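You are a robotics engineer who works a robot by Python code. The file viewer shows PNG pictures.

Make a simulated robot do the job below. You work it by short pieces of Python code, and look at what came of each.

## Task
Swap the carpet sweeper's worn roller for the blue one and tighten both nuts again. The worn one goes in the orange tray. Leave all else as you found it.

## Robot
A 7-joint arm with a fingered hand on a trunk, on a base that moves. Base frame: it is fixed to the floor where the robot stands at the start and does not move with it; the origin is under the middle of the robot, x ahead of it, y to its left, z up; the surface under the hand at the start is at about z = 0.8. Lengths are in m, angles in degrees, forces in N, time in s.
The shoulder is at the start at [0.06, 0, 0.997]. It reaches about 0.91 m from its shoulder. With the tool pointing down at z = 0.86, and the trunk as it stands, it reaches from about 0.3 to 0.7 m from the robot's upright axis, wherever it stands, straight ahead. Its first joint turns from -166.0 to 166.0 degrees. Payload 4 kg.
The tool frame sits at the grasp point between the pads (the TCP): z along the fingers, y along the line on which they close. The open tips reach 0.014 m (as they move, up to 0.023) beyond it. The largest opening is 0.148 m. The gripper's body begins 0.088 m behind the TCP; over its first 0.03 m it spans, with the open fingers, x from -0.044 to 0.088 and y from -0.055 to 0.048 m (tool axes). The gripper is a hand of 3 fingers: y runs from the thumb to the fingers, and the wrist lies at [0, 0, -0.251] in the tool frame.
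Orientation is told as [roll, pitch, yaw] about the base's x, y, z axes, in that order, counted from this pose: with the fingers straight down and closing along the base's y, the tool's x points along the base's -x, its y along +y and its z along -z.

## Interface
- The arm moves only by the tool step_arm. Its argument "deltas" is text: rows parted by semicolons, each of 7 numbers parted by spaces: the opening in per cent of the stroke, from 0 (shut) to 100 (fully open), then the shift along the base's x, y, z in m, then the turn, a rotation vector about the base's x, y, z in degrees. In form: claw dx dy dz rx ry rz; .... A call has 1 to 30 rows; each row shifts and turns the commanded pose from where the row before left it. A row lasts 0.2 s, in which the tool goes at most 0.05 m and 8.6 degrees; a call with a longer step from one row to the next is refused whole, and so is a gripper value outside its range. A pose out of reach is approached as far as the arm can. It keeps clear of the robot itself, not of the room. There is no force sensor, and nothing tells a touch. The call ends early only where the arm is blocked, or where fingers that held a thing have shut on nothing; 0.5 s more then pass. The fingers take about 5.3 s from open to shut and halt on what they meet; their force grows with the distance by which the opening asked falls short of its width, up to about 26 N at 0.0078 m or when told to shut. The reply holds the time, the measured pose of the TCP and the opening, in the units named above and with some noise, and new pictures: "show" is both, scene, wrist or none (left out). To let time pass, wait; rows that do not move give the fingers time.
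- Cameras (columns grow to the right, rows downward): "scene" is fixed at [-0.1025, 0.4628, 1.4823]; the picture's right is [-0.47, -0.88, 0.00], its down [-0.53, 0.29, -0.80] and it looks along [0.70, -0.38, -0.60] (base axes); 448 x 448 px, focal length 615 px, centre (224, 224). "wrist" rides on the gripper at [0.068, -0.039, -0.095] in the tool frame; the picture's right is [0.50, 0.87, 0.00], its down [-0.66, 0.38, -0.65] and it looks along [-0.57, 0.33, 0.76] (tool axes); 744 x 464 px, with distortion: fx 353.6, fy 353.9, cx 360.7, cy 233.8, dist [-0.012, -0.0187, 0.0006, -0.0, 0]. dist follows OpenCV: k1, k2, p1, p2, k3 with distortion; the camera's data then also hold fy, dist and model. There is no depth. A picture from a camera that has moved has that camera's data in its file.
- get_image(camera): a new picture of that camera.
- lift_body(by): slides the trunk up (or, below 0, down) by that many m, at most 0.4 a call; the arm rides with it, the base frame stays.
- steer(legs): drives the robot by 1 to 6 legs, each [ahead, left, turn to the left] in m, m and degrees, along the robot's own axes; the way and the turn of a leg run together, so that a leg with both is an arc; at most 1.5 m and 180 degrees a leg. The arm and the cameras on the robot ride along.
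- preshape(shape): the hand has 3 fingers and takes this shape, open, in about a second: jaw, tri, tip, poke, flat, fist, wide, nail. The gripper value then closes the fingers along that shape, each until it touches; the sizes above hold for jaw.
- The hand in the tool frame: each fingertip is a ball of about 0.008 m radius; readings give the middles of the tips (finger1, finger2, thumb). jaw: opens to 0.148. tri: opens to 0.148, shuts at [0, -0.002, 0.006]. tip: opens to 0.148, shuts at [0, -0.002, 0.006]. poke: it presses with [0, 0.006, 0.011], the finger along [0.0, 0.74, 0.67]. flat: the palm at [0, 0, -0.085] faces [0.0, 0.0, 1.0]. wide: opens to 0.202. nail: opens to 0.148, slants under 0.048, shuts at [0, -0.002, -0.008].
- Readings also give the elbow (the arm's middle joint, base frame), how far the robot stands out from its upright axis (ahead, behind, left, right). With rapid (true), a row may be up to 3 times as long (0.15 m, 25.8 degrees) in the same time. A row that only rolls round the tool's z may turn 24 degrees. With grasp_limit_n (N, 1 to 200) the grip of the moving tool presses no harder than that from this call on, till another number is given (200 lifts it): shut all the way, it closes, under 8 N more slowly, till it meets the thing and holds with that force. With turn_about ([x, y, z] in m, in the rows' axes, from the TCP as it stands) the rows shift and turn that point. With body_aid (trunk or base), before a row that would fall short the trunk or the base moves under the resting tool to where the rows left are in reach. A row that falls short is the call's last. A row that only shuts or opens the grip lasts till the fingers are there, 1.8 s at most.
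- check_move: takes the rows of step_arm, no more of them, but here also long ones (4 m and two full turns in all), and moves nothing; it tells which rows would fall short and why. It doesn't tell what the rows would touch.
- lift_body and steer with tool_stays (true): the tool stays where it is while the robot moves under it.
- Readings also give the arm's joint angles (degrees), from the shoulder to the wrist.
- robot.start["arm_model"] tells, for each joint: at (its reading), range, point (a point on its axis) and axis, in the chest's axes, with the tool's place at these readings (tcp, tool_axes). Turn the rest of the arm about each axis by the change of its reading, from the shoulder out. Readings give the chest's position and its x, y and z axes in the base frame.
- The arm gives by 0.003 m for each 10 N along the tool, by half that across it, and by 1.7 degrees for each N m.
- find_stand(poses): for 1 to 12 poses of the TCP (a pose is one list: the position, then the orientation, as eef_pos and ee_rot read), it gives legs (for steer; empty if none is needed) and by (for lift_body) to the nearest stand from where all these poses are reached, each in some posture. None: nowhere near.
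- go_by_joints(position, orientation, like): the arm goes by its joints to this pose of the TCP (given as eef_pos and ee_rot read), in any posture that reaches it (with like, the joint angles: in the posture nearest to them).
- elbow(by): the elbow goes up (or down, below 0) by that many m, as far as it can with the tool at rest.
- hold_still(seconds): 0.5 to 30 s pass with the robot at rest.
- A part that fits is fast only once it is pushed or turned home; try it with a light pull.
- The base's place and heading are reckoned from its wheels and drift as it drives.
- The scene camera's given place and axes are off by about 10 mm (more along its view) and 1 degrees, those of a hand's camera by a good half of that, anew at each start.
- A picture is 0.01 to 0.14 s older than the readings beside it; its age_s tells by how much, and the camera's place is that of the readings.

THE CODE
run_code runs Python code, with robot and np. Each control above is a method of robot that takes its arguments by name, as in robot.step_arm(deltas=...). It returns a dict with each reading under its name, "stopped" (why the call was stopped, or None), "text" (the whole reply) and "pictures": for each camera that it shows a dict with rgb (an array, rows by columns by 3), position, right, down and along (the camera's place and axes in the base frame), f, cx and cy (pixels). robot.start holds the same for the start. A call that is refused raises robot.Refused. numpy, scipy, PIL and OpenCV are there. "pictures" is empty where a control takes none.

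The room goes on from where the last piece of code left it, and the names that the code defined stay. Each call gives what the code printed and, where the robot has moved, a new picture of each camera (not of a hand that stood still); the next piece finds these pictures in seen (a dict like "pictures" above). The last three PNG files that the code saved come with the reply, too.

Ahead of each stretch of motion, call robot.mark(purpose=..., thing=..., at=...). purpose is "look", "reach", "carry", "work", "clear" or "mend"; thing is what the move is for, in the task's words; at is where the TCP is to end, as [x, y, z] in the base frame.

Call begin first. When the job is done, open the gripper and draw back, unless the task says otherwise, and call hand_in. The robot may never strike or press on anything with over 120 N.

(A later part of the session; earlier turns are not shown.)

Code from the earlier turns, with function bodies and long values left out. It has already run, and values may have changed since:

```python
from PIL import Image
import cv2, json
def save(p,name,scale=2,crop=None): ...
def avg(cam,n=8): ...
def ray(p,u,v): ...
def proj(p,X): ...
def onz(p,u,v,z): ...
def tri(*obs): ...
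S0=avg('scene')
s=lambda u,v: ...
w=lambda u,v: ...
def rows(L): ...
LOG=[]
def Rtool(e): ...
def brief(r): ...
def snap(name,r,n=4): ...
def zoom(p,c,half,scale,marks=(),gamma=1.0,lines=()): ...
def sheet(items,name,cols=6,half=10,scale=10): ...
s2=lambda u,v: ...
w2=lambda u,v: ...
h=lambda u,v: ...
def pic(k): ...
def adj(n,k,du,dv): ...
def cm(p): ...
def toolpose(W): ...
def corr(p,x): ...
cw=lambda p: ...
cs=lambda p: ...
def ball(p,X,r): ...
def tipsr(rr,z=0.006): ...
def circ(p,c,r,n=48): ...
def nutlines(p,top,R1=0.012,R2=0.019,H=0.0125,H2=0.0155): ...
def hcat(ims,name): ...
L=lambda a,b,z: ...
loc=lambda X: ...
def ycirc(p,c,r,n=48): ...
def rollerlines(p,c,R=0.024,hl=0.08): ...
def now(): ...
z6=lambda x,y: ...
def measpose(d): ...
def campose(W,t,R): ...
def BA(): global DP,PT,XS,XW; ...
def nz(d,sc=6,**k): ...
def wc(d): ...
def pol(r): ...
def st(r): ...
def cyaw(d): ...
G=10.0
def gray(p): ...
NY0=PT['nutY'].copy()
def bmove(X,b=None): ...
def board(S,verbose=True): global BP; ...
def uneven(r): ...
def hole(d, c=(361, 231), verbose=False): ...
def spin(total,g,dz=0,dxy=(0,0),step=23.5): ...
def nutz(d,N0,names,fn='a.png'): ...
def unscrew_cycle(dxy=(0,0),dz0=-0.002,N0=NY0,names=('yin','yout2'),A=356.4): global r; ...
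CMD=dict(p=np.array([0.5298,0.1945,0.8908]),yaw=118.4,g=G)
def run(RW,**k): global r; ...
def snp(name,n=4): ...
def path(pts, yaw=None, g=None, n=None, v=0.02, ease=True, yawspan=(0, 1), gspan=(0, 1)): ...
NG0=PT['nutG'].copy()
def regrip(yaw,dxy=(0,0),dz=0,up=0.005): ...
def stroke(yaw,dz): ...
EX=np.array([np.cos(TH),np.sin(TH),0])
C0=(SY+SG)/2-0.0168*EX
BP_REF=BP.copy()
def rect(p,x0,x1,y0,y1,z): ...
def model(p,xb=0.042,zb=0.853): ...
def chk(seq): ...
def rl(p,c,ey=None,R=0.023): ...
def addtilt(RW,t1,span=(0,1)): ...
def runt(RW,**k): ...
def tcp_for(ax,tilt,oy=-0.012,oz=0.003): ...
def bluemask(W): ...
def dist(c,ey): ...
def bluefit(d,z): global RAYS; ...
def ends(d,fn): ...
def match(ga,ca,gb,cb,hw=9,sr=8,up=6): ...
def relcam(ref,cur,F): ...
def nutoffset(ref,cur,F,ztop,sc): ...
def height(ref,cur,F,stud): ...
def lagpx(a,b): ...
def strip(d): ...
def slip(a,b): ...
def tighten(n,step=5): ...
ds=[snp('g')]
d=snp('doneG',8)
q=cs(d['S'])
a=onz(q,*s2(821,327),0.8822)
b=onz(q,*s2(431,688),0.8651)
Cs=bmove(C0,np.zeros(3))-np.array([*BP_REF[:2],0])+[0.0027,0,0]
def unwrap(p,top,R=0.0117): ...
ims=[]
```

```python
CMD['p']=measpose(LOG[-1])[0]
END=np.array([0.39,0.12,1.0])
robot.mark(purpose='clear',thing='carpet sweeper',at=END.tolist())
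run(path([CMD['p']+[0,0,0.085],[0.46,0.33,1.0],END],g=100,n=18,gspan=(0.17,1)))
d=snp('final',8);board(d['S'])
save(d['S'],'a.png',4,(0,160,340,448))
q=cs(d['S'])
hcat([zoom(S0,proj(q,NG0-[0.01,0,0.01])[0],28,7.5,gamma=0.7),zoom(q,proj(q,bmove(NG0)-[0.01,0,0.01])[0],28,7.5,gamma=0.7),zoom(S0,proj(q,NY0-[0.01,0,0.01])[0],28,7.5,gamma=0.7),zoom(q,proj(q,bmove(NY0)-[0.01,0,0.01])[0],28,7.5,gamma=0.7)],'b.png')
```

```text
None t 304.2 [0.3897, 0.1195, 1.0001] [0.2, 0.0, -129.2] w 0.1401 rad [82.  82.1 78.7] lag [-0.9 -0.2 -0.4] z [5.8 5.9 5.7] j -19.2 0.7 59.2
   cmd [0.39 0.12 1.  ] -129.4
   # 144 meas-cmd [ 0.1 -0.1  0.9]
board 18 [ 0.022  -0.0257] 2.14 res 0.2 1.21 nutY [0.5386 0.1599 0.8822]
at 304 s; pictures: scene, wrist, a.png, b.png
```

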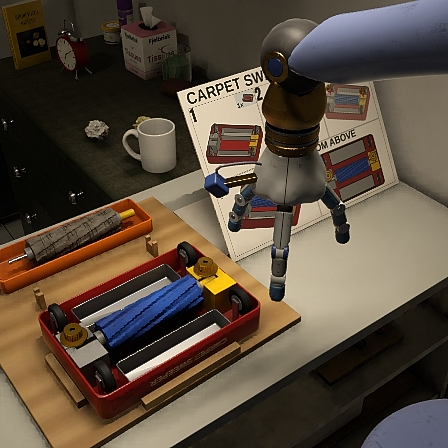

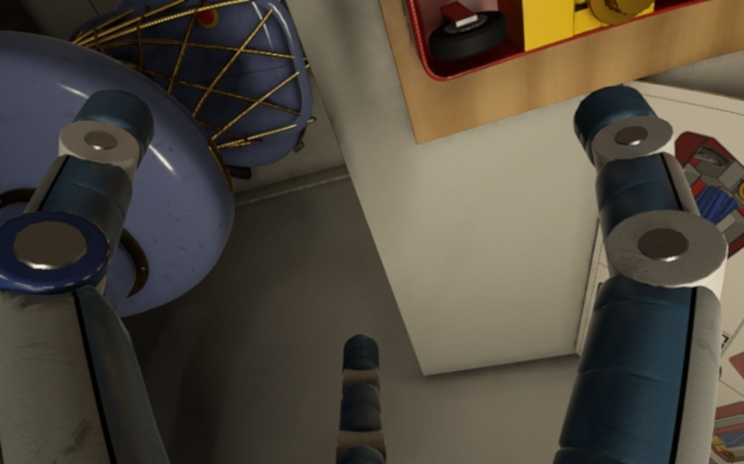

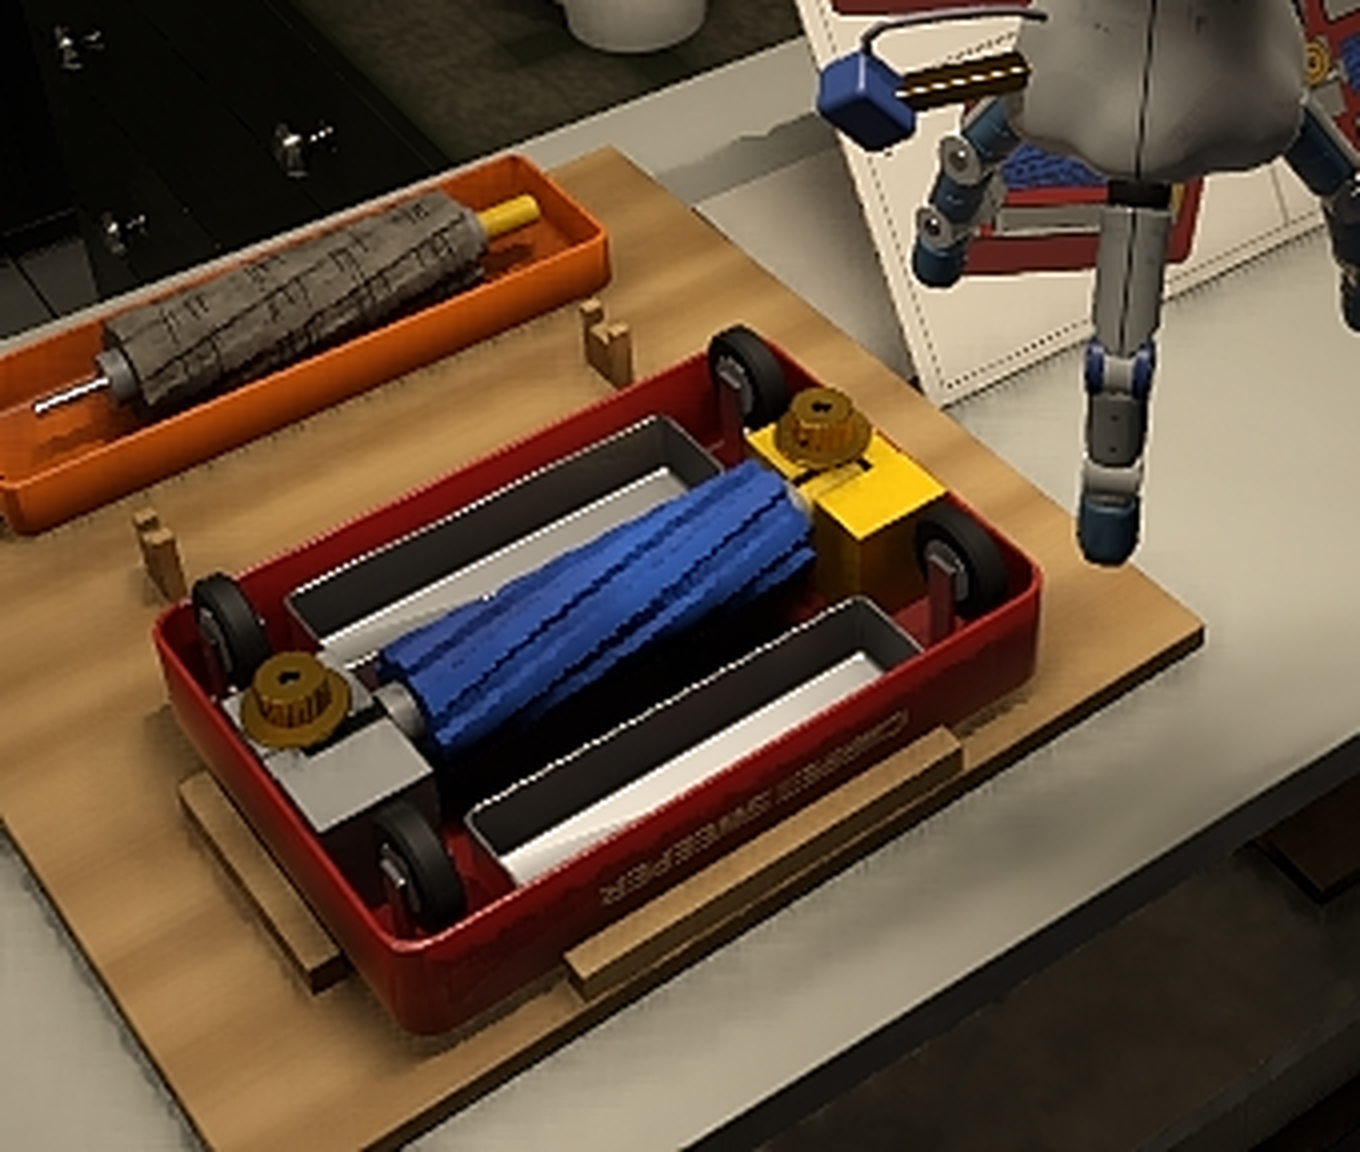

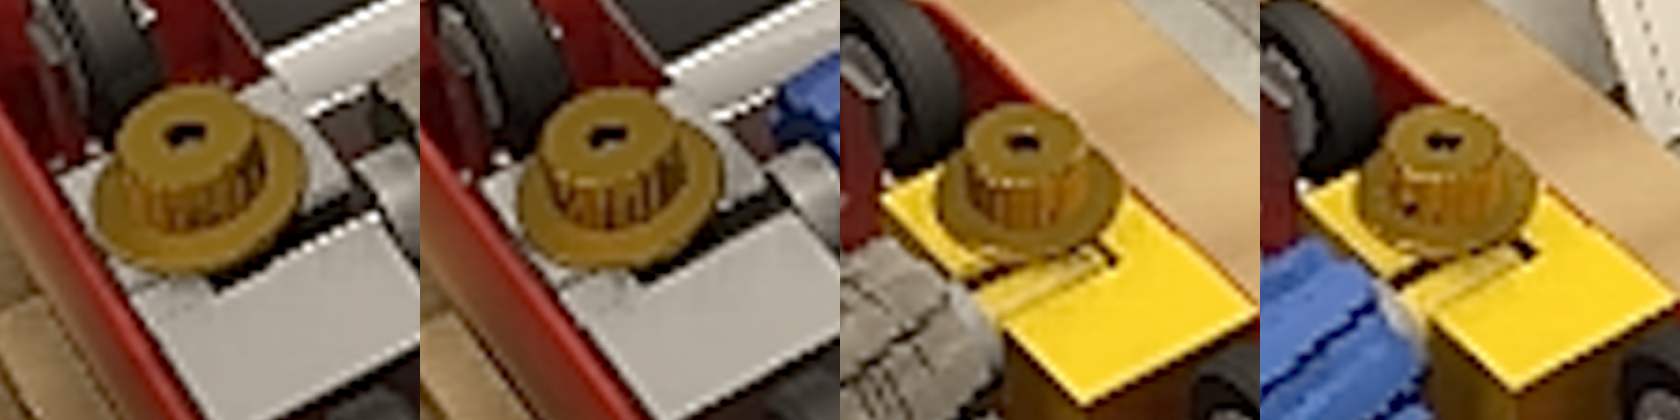

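Request:
hand_in()

```text
Handed in.
```

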